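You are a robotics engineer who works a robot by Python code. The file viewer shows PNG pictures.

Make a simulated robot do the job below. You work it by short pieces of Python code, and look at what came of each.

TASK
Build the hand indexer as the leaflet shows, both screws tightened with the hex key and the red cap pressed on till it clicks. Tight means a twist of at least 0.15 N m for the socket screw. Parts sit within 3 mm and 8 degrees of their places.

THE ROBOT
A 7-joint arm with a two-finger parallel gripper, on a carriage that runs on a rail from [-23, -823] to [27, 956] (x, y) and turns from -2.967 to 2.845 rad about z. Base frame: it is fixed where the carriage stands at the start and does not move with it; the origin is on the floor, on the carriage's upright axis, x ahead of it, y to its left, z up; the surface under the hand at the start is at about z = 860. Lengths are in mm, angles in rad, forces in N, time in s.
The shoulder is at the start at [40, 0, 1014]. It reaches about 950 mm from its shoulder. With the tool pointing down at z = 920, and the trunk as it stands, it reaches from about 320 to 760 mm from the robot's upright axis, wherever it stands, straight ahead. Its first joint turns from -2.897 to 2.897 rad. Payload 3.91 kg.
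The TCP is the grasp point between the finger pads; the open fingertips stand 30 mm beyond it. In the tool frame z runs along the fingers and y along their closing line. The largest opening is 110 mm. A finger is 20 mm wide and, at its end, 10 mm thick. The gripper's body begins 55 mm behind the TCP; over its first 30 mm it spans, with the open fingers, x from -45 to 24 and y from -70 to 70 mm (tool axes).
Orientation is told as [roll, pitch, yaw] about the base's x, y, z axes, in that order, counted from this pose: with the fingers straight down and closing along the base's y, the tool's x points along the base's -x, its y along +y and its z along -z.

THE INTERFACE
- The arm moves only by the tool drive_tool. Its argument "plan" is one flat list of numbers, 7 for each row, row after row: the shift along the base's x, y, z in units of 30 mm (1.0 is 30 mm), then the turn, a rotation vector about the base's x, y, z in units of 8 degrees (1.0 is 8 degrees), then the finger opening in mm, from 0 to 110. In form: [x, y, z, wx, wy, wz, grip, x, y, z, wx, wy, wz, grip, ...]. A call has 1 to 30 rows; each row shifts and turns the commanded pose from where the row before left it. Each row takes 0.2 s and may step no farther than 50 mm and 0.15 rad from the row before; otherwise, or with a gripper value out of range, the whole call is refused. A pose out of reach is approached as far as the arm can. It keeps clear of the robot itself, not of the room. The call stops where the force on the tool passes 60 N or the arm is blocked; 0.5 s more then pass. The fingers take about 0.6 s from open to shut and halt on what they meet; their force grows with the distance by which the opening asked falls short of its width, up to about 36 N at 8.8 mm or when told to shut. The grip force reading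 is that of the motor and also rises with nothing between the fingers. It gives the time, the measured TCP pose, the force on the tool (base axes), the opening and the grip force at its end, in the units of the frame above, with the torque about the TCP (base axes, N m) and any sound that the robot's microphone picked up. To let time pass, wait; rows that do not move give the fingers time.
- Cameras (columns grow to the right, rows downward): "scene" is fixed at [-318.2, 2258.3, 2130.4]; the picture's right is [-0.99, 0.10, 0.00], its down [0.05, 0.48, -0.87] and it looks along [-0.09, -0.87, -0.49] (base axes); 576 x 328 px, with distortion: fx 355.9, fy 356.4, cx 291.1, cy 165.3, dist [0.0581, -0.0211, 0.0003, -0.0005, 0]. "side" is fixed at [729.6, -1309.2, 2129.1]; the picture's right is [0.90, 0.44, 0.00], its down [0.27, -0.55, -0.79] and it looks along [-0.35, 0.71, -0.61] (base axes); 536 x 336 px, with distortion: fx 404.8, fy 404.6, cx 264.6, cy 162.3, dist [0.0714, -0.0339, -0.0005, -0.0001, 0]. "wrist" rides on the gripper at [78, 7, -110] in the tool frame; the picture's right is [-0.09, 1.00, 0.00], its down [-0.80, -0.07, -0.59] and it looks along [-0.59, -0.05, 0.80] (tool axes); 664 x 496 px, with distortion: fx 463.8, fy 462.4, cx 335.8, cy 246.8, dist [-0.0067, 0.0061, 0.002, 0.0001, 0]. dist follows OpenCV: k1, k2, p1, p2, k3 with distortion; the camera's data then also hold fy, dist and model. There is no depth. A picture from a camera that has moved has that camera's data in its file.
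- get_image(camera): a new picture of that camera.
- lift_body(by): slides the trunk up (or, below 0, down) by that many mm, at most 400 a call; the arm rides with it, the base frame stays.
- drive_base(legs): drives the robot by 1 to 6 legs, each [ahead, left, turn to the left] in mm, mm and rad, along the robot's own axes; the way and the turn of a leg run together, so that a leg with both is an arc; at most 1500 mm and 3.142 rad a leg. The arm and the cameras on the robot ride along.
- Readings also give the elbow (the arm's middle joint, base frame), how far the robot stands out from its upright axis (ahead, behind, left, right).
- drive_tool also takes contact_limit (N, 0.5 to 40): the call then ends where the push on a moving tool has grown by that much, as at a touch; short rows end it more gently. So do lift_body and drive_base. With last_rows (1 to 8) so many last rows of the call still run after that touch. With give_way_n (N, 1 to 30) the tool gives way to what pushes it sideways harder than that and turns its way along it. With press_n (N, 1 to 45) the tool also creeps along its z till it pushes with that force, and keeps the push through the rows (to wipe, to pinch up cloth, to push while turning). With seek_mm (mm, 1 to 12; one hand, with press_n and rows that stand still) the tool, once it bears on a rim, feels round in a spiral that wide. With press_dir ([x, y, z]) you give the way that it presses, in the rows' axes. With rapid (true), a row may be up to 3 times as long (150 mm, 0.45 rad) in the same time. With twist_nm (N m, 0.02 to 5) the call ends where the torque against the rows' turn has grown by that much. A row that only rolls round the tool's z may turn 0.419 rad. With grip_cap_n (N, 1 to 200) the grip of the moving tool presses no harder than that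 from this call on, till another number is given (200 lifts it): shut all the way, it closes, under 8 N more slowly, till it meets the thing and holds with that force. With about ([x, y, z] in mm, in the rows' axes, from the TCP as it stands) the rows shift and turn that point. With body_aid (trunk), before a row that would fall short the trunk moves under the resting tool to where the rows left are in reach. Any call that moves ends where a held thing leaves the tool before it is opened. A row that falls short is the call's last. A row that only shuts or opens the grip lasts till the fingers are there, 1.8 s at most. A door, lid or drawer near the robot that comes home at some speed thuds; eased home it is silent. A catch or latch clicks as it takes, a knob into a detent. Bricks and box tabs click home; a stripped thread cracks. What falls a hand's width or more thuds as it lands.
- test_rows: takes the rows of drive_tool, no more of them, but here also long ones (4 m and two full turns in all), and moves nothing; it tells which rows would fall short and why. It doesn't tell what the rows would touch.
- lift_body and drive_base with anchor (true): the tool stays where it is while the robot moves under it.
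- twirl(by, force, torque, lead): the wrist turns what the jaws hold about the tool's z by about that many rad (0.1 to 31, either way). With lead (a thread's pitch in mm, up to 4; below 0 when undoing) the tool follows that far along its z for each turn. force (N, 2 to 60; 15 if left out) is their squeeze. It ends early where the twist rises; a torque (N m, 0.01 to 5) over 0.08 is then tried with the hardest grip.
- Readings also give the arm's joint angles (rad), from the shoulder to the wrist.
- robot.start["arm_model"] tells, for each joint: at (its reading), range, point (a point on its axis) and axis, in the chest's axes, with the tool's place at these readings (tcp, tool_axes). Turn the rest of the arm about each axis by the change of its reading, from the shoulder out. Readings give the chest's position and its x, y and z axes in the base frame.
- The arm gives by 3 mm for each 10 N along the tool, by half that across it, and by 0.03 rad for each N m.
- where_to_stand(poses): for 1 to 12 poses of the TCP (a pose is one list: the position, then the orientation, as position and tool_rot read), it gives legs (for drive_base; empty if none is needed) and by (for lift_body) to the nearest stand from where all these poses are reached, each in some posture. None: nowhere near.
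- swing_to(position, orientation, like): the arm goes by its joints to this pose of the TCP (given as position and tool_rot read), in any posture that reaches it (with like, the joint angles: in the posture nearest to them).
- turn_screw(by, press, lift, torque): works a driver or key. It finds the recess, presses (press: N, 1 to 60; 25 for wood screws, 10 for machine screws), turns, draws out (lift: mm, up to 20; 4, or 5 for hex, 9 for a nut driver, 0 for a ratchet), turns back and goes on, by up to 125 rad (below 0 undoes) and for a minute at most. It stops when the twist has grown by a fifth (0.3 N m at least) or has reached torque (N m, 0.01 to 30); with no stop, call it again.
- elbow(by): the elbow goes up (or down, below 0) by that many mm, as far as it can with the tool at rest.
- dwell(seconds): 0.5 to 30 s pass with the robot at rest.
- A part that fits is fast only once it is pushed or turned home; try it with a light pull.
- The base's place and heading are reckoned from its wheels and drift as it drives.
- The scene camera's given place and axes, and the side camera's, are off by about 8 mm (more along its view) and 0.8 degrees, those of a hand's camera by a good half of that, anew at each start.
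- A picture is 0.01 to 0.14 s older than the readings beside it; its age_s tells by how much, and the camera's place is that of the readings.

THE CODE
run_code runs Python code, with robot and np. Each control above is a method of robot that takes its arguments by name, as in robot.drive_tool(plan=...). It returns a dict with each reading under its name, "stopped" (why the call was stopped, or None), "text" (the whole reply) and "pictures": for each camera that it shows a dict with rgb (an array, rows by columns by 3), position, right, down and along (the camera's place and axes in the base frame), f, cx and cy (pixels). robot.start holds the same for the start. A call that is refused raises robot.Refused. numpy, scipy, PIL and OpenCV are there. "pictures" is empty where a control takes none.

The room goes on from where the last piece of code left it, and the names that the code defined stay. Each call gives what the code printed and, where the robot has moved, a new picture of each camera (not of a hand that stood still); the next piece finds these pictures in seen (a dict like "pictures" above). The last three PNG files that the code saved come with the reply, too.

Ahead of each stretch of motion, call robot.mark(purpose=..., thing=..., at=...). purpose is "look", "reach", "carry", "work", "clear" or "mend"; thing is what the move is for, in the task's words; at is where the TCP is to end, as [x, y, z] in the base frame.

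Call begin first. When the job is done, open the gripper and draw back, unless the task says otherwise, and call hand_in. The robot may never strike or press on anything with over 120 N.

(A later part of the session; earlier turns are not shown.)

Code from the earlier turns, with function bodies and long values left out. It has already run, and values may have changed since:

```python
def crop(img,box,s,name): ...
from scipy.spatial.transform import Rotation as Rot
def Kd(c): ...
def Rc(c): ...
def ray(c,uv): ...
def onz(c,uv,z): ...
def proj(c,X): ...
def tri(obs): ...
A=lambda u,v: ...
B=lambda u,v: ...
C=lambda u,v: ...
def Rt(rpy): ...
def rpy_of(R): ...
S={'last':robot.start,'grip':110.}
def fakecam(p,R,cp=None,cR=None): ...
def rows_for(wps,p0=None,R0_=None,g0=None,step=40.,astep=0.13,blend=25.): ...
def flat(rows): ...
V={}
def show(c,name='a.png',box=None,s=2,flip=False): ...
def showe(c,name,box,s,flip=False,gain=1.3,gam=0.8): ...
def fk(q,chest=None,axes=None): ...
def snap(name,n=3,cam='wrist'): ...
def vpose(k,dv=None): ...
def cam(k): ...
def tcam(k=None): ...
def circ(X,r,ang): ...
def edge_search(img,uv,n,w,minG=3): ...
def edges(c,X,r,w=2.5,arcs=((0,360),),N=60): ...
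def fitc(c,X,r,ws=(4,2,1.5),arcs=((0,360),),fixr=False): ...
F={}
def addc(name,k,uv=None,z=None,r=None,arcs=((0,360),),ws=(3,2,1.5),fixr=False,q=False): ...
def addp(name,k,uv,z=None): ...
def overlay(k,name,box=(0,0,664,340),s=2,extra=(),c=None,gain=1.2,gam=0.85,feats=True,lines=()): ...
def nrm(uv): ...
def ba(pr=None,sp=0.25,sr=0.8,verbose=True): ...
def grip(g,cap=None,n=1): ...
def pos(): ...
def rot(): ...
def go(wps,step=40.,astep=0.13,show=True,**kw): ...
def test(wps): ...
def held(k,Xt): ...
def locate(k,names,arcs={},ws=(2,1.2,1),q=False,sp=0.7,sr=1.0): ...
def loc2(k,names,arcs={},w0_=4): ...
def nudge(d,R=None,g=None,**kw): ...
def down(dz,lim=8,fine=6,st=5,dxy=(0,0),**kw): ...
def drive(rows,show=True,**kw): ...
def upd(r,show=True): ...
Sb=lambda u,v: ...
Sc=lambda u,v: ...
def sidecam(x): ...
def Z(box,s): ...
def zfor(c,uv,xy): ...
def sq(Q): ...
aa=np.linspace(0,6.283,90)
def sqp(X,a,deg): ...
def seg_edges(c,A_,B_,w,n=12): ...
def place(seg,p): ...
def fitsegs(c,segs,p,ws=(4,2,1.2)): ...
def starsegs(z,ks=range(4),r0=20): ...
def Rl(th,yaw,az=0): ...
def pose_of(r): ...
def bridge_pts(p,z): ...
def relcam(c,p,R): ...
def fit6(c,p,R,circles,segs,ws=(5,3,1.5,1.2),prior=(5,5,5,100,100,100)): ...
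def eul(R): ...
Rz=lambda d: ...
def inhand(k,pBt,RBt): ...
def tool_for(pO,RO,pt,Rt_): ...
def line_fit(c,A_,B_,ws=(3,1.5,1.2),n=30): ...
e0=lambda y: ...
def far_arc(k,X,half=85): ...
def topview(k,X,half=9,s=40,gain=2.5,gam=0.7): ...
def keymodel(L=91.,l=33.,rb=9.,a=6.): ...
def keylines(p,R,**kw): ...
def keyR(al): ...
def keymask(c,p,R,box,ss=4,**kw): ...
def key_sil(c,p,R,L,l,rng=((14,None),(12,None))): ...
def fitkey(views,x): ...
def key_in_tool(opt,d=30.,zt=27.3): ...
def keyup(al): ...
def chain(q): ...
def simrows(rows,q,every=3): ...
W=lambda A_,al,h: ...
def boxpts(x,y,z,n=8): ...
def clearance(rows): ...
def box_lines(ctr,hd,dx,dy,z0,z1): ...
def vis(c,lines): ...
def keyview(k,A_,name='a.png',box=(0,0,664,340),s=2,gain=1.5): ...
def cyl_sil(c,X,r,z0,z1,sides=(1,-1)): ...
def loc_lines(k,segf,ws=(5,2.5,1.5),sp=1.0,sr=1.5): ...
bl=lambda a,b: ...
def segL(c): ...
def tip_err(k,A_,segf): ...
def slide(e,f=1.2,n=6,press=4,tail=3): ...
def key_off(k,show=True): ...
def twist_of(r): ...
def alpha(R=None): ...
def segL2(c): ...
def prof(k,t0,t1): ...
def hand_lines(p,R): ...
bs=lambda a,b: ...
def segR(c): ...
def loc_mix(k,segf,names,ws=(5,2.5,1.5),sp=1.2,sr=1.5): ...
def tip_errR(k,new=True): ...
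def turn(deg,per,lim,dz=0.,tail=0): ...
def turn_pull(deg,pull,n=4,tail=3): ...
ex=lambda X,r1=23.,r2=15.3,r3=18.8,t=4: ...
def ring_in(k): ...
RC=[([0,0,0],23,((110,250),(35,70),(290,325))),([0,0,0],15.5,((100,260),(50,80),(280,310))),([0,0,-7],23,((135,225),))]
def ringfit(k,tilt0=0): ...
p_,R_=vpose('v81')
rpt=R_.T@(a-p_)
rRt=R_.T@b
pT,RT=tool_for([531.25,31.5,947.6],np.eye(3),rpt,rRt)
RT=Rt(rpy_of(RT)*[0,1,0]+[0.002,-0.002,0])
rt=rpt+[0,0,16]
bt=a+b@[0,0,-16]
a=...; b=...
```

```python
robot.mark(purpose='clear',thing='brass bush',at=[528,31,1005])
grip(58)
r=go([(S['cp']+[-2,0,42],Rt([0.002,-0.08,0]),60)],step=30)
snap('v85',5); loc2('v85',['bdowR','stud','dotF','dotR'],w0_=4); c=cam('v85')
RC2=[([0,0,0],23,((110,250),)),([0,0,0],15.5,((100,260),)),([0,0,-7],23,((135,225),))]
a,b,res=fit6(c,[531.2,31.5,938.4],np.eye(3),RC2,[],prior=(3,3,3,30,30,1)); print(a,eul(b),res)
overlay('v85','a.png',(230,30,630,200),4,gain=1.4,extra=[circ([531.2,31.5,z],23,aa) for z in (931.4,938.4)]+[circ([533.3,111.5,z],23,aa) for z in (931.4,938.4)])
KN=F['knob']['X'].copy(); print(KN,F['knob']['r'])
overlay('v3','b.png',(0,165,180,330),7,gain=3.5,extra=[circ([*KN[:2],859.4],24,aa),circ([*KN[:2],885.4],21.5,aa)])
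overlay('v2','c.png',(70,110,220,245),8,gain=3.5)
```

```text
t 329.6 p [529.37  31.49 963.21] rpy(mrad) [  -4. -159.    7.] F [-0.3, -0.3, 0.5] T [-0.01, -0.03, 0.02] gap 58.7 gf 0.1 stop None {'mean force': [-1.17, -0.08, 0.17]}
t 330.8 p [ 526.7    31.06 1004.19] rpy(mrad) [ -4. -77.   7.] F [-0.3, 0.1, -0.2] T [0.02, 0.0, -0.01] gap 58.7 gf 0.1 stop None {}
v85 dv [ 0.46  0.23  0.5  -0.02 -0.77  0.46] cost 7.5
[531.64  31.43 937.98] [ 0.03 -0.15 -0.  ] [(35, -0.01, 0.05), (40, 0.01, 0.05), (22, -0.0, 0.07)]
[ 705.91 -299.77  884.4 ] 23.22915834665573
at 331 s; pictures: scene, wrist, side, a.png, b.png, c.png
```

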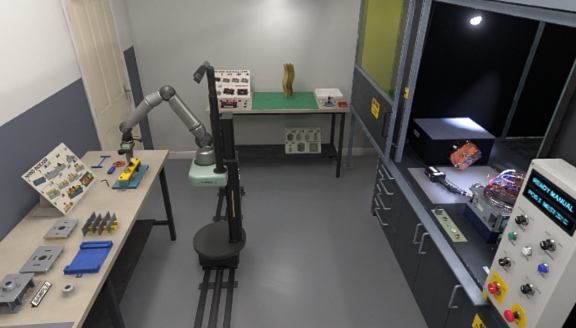

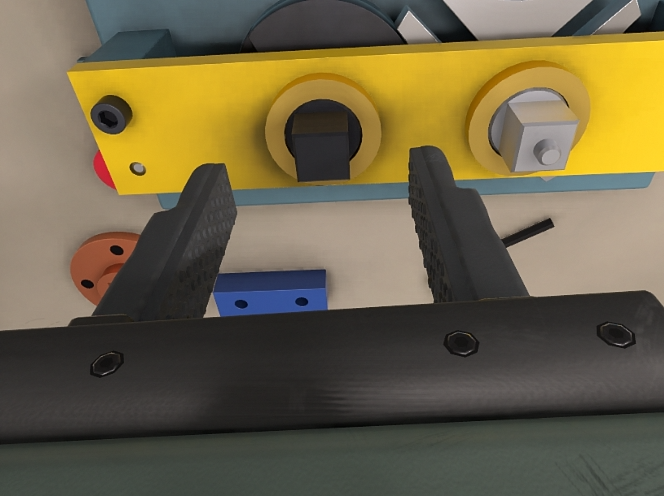

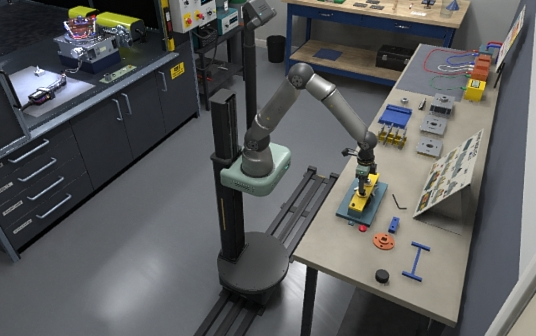

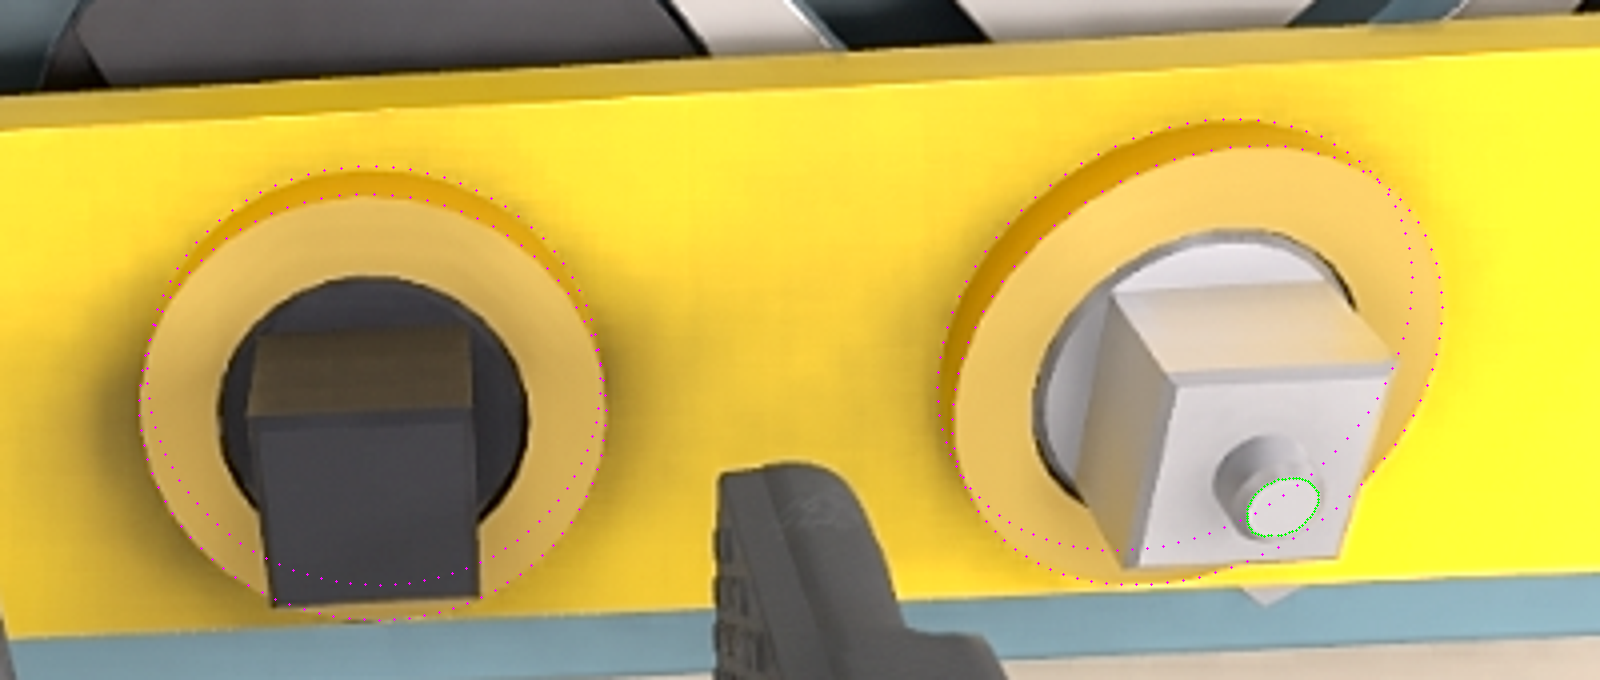

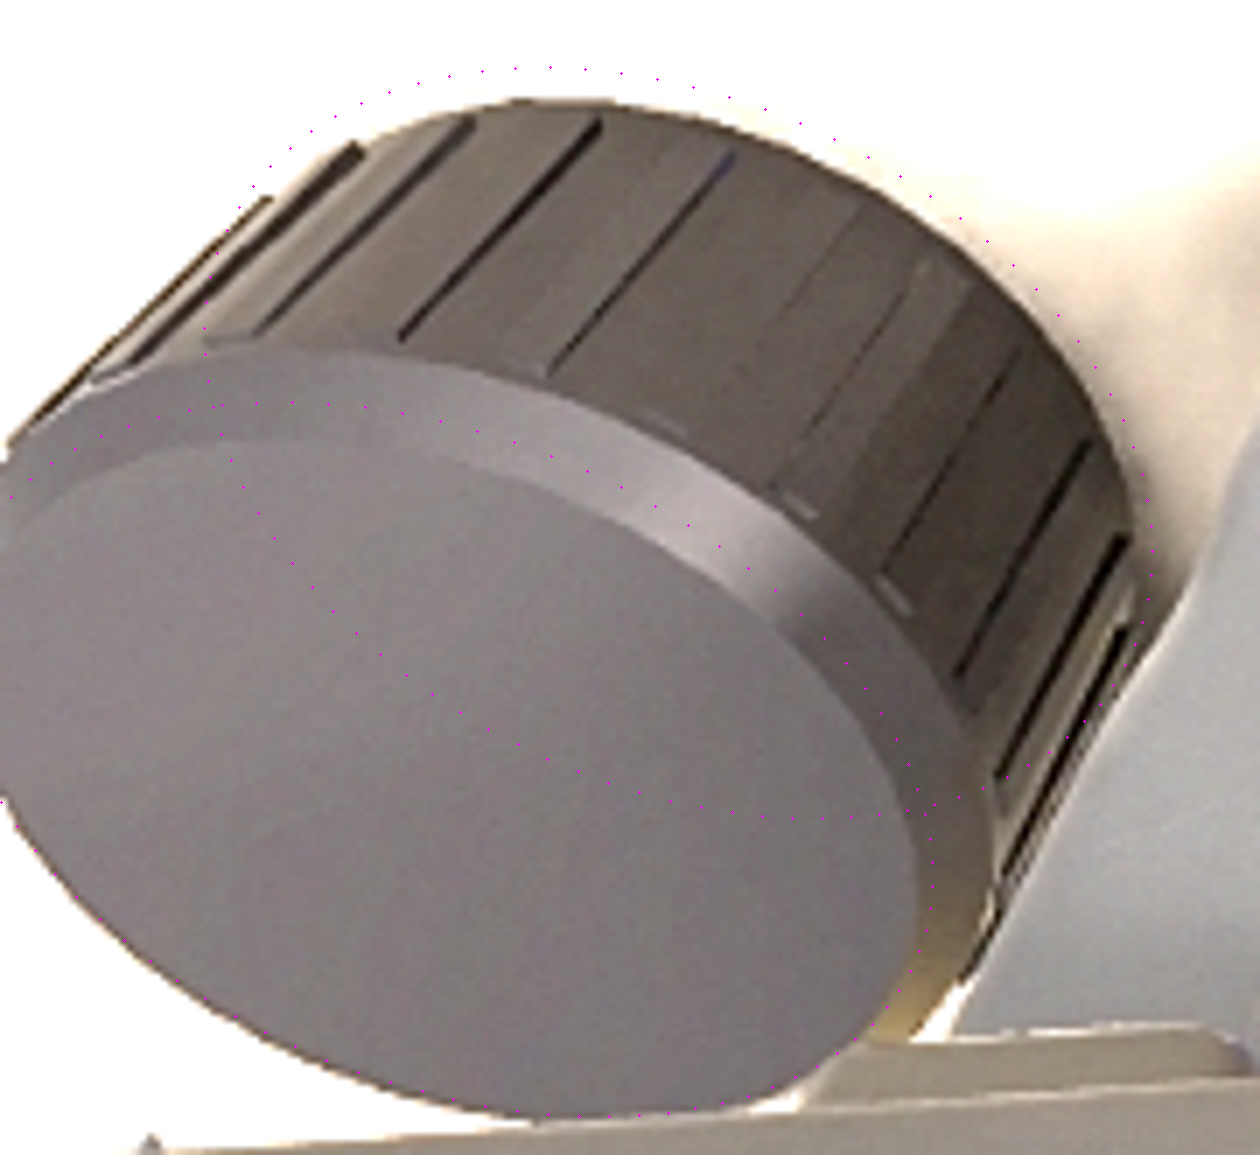

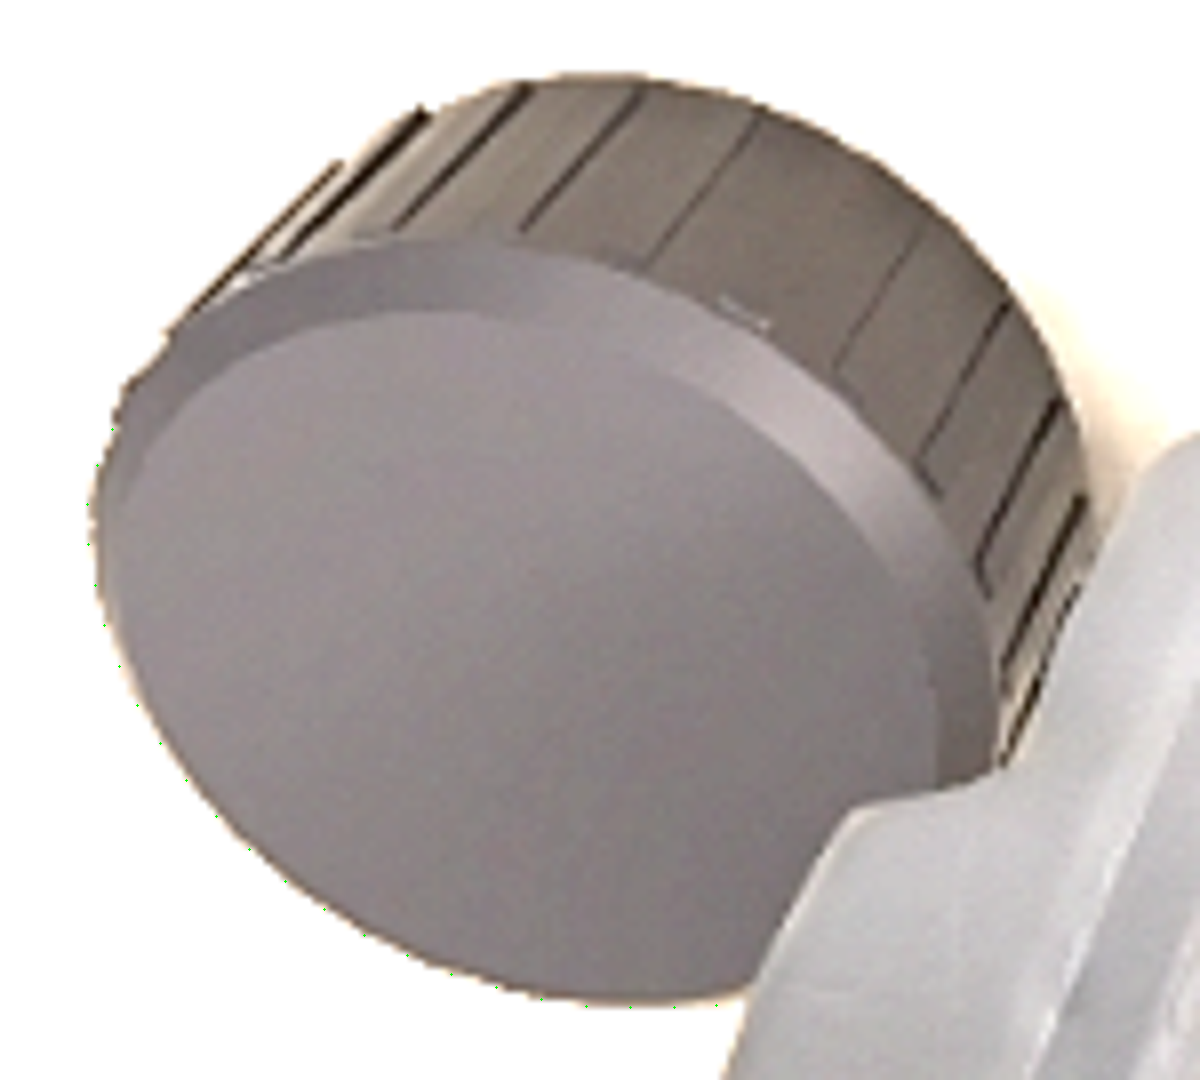

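```python
import inspect
print(pos(), rpy_of(rot()), S['cp'], rpy_of(S['cR']), S['grip'])
print([k for k in V.keys()])
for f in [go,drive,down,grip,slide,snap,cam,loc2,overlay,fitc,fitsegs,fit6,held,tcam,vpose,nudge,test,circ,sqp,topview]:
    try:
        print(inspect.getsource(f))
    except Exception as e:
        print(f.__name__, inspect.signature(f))
print(F)
```

```text
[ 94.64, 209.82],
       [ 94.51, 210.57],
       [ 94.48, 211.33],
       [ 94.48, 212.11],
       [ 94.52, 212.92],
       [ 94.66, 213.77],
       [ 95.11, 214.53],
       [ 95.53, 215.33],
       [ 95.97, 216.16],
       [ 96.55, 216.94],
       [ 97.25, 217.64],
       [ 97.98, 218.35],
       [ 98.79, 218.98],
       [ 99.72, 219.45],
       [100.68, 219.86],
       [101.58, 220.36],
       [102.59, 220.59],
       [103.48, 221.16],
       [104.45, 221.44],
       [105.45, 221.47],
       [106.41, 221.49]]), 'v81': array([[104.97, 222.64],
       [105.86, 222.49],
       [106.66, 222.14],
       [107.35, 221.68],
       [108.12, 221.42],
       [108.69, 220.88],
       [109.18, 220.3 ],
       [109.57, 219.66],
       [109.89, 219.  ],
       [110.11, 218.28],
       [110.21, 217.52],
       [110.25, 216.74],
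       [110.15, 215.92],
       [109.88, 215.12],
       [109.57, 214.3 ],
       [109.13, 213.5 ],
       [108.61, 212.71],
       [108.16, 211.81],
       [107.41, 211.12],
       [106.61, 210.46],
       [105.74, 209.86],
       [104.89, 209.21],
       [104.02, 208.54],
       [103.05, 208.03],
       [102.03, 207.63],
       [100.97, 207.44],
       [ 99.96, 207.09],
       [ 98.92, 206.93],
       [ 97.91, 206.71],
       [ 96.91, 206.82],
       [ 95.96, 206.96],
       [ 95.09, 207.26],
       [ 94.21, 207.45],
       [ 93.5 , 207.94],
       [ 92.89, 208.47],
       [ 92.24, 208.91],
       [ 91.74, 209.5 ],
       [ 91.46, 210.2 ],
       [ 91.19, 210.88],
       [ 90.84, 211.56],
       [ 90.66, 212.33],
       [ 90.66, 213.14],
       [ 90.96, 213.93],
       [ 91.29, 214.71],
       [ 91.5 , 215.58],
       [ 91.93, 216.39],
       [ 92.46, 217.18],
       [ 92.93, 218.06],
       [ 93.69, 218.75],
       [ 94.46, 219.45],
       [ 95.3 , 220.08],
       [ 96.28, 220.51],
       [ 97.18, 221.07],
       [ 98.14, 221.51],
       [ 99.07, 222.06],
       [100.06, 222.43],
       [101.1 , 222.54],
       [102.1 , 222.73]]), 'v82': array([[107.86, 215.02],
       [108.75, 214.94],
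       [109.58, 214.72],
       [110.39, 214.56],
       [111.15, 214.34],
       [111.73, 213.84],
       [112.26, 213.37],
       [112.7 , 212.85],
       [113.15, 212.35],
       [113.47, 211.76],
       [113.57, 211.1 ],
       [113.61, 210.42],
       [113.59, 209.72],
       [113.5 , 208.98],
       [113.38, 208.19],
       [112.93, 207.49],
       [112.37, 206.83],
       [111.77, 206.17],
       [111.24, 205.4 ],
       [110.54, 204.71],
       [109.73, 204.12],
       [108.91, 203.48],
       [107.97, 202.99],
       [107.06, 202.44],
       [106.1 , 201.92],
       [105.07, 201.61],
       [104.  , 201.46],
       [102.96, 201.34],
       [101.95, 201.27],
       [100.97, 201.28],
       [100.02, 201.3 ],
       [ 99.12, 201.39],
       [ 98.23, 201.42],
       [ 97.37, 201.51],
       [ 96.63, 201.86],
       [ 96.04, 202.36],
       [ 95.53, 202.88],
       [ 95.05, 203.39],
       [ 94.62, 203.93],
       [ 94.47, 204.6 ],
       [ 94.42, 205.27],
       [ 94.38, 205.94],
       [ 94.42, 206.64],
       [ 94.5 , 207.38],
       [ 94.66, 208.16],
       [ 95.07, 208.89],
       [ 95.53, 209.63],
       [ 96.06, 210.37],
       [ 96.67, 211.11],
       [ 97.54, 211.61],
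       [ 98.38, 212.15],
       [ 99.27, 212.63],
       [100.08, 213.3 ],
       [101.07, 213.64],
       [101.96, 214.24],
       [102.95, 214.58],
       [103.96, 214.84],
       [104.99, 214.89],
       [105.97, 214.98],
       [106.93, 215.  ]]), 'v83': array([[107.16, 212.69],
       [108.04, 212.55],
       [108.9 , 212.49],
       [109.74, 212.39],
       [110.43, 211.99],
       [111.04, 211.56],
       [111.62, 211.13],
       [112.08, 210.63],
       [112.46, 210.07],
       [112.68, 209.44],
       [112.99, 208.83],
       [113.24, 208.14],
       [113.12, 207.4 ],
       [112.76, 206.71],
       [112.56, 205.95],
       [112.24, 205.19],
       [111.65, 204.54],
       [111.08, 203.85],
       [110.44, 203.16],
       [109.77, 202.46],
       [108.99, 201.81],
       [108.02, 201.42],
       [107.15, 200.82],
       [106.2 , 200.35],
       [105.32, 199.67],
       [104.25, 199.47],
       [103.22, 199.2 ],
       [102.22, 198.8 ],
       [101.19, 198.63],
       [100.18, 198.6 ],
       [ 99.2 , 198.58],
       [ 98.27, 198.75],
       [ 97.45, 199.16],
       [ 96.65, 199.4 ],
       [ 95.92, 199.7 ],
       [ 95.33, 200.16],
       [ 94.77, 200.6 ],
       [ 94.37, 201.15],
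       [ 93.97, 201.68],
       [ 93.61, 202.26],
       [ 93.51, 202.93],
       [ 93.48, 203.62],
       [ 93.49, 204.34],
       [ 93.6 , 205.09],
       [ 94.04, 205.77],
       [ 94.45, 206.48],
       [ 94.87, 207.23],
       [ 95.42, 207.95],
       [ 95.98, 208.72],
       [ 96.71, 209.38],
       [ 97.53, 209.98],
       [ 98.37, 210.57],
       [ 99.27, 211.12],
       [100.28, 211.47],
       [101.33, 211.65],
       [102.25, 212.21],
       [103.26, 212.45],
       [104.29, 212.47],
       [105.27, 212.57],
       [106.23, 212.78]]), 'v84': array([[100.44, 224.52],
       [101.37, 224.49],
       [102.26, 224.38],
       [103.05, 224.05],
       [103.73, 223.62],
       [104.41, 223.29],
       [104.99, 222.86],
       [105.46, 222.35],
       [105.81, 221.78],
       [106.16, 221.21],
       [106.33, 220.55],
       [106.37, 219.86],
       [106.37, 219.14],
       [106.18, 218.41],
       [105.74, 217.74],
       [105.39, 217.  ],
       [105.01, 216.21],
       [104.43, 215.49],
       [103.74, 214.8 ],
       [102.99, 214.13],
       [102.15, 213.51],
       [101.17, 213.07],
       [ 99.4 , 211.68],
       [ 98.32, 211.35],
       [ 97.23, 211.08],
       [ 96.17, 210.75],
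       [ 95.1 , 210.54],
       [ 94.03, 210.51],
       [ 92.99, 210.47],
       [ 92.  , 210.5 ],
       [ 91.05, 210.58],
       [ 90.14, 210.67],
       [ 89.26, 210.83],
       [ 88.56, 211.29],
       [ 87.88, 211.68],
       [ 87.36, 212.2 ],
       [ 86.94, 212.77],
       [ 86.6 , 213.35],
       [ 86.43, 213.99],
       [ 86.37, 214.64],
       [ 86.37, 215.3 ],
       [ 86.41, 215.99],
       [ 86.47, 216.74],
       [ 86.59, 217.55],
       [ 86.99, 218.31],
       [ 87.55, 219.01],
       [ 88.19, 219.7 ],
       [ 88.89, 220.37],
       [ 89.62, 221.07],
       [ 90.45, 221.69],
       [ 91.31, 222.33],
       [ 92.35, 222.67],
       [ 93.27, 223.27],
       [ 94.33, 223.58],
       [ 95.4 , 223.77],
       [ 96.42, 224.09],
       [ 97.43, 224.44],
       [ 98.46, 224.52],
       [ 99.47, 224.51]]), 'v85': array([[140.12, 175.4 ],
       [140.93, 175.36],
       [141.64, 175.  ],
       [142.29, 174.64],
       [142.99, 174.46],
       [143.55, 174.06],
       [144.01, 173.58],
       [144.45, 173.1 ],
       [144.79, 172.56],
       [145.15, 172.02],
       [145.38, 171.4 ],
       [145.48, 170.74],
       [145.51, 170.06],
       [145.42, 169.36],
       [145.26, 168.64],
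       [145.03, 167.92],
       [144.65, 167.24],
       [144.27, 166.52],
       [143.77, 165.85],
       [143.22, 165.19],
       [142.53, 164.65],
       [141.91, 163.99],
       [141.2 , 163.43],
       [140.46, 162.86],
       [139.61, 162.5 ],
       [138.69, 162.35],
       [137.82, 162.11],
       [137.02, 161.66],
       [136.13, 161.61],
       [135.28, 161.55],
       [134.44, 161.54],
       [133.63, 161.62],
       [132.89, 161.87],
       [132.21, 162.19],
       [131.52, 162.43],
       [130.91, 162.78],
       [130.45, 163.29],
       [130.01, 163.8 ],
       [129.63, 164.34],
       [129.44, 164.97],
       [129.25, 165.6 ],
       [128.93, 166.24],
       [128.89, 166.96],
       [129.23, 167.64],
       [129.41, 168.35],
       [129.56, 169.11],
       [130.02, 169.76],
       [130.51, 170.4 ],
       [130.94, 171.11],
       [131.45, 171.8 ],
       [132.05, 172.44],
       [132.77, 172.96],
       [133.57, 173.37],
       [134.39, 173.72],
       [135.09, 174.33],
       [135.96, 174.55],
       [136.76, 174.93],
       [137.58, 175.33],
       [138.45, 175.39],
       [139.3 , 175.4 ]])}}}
at 331 s; pictures: none, as the robot has not moved
```

```python
print(pos(), rpy_of(rot()), S['cp'], rpy_of(S['cR']), S['grip'])
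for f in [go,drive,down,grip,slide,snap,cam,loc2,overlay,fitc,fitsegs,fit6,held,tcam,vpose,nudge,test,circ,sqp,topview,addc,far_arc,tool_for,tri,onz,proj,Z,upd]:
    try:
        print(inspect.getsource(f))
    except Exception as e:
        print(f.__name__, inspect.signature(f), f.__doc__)
for k,v in F.items(): print(k, {a:(b if not isinstance(b,dict) else list(b.keys())) for a,b in v.items()})
from PIL import Image
Image.fromarray(V['v85']['rgb'] if isinstance(V['v85'],dict) and 'rgb' in V['v85'] else seen['wrist']['rgb']).resize((1328,992),Image.LANCZOS).save('a.png')
print(V['v85'].keys())
```

```text
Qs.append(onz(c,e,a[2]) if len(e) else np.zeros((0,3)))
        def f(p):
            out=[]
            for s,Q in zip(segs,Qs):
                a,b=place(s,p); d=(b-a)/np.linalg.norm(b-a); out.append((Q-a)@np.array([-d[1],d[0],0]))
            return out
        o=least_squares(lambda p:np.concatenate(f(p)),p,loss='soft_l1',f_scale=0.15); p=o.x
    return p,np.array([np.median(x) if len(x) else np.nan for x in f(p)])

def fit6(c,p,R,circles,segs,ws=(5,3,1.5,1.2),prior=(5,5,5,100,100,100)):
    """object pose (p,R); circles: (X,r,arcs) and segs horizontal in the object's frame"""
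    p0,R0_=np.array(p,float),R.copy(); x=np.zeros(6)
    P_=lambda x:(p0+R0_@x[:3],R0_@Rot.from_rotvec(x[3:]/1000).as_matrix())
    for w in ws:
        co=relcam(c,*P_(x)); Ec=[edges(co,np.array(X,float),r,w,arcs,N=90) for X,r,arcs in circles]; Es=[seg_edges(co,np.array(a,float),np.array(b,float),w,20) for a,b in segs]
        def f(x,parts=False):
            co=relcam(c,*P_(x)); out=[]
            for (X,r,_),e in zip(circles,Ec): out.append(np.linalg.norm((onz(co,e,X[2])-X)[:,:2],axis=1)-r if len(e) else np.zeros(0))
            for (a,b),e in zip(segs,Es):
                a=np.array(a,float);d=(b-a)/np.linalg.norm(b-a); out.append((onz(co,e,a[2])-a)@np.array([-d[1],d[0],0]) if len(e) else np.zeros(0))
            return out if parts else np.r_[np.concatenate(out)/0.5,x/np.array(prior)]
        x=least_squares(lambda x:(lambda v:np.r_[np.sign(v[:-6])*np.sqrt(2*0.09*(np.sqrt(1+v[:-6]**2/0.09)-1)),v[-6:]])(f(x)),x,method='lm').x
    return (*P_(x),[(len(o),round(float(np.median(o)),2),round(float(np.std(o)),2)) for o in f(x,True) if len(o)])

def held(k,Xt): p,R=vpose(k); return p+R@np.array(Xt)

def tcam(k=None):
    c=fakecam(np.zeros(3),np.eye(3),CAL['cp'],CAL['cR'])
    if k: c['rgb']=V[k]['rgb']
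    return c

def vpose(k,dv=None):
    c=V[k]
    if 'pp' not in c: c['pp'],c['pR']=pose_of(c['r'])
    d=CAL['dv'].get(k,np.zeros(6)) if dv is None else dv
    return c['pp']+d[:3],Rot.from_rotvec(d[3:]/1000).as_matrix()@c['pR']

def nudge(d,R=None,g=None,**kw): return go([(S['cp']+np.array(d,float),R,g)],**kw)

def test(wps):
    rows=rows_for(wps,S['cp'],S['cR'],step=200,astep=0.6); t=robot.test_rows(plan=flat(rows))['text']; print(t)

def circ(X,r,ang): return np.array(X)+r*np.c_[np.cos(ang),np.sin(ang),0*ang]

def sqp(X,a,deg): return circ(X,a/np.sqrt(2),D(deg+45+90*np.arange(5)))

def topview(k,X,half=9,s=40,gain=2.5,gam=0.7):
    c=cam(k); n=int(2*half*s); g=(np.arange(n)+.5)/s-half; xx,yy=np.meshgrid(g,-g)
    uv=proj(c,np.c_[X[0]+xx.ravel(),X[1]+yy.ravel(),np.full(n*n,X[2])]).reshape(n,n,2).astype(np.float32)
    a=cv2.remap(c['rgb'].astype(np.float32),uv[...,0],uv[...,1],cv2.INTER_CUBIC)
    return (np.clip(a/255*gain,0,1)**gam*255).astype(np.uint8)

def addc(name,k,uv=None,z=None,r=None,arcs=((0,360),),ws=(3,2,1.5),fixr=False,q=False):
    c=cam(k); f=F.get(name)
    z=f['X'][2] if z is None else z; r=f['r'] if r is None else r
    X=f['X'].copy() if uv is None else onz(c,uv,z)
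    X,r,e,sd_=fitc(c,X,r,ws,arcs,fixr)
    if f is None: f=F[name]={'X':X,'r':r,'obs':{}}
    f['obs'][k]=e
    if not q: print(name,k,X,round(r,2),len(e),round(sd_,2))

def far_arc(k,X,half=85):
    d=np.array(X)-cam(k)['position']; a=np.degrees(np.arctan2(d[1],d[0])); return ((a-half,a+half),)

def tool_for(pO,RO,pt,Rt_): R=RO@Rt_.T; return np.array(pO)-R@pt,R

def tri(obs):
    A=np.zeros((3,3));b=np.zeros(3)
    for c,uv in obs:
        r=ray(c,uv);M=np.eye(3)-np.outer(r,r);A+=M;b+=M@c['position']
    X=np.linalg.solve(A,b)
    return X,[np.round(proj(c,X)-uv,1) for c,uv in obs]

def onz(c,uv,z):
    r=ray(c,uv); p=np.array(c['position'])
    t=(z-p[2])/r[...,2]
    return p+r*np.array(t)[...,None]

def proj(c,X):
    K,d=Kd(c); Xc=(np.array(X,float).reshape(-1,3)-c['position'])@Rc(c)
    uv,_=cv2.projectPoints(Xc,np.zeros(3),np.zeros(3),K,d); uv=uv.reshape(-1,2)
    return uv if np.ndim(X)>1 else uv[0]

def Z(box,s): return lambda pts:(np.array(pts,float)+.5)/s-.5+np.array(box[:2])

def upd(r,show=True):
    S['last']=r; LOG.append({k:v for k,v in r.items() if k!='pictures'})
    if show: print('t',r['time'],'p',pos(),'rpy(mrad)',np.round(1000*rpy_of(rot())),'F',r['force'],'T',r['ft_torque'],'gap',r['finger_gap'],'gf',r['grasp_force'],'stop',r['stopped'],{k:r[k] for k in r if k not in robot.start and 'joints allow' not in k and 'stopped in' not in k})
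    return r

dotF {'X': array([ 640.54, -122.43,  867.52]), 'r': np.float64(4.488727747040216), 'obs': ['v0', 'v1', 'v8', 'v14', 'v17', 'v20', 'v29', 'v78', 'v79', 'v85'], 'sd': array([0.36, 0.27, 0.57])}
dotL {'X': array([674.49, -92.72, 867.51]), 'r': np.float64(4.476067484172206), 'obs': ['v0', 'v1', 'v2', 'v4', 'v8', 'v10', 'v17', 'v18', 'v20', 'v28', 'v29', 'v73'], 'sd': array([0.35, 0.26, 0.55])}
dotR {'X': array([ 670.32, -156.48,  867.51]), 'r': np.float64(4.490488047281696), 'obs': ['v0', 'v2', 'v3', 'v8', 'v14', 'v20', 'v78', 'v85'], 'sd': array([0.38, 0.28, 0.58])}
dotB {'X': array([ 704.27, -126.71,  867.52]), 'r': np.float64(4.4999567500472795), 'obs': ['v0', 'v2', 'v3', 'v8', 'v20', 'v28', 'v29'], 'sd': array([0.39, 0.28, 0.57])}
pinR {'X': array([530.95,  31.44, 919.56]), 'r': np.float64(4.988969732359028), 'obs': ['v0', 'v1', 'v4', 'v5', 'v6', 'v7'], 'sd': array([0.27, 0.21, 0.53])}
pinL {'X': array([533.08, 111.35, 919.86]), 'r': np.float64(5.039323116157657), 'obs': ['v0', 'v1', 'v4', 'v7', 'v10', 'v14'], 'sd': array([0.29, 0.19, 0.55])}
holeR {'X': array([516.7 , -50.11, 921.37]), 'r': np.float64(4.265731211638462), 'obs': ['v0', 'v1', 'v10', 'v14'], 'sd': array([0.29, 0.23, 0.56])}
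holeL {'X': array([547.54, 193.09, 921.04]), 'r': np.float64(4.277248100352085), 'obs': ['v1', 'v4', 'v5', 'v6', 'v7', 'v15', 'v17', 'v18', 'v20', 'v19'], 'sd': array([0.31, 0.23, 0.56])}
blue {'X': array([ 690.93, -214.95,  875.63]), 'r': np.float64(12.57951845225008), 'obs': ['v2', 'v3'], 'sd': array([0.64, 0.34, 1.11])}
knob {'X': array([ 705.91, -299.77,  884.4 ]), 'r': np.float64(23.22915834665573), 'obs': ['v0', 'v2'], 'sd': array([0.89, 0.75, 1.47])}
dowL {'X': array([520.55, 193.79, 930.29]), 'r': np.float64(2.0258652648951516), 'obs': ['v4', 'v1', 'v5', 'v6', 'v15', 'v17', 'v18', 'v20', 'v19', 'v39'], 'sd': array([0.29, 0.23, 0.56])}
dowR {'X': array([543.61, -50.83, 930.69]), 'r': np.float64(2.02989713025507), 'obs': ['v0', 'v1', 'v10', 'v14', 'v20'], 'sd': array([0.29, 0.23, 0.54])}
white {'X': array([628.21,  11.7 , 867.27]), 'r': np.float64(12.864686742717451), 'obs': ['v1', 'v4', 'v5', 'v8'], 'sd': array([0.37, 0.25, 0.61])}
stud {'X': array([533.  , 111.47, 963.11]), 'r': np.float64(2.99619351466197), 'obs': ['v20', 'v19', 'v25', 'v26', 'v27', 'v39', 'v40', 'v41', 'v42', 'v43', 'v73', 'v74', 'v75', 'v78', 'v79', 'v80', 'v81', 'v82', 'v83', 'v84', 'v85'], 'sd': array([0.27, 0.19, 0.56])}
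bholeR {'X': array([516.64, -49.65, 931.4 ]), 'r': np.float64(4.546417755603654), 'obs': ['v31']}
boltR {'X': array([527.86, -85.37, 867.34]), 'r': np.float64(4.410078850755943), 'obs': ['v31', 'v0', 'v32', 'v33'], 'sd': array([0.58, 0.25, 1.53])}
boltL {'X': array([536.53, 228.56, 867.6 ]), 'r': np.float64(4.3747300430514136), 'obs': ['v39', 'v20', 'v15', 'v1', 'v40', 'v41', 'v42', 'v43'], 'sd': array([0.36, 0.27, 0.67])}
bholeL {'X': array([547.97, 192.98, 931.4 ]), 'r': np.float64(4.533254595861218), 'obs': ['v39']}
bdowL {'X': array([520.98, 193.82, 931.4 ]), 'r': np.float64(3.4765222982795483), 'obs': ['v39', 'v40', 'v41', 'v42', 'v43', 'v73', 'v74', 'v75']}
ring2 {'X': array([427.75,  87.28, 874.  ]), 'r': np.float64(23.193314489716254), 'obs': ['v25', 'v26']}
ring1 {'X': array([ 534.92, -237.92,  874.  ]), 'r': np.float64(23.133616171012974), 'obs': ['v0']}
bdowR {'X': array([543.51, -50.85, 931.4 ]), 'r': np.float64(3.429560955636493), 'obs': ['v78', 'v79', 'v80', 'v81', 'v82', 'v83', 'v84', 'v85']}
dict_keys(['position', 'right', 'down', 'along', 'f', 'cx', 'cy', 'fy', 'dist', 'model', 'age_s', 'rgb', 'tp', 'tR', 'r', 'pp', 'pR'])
at 331 s; pictures: a.png
```

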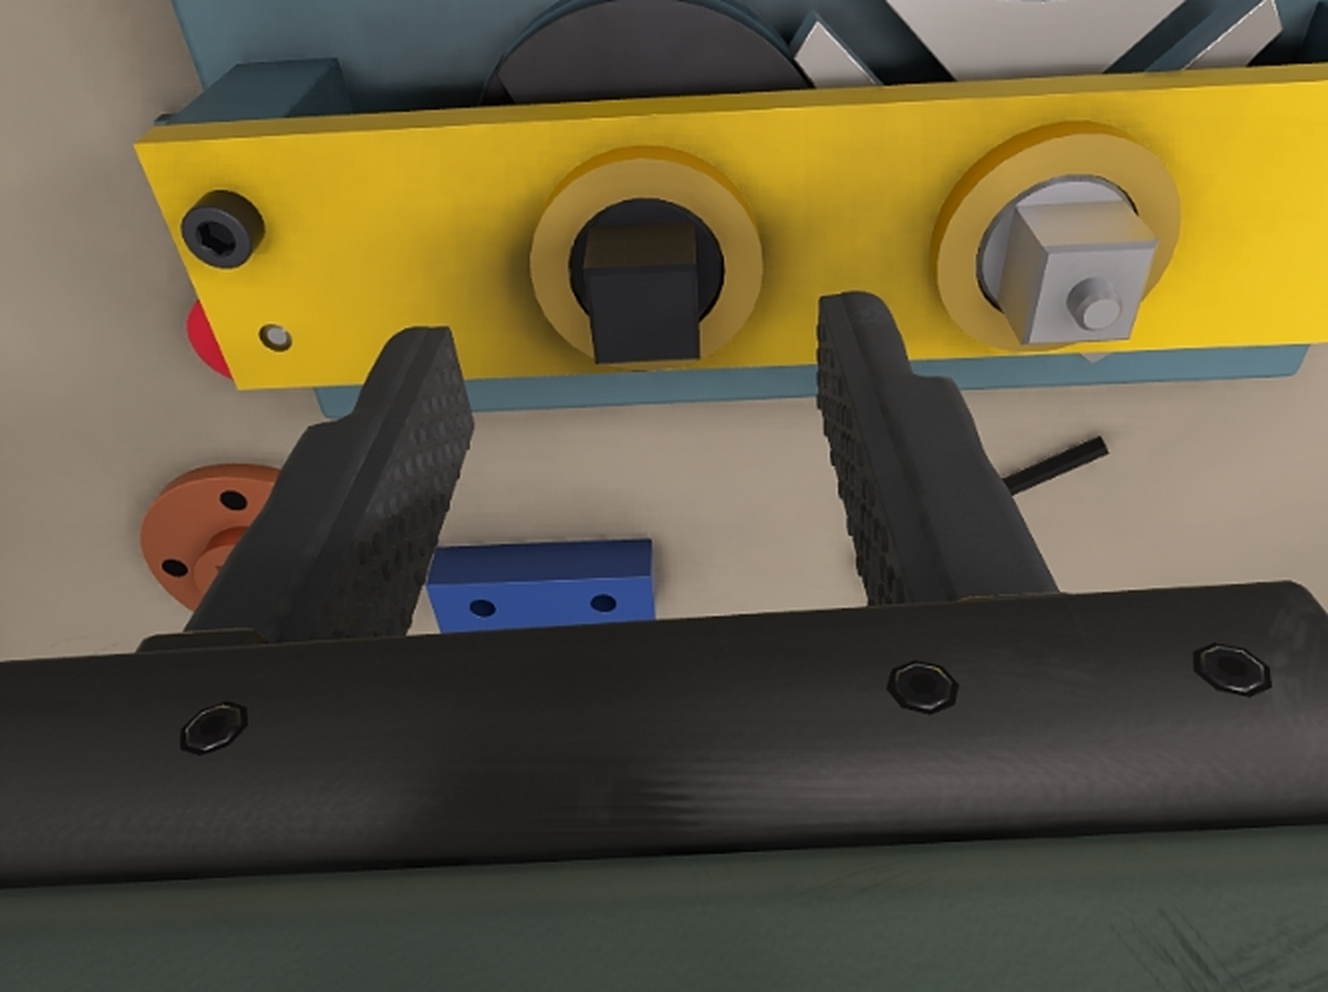

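```python
print(pos(), rpy_of(rot()), S['cp'], rpy_of(S['cR']), S['grip'])
for k,n in (('v0','a.png'),('v2','b.png'),('v3','c.png')):
    Image.fromarray(V[k]['rgb'].astype(np.uint8)).resize((1328,992),Image.LANCZOS).save(n)
```

```text
[ 526.7    31.06 1004.19] [-0.   -0.08  0.01] [ 526.27   32.04 1005.1 ] [ 0.   -0.08 -0.  ] 60.0
at 331 s; pictures: a.png, b.png, c.png
```

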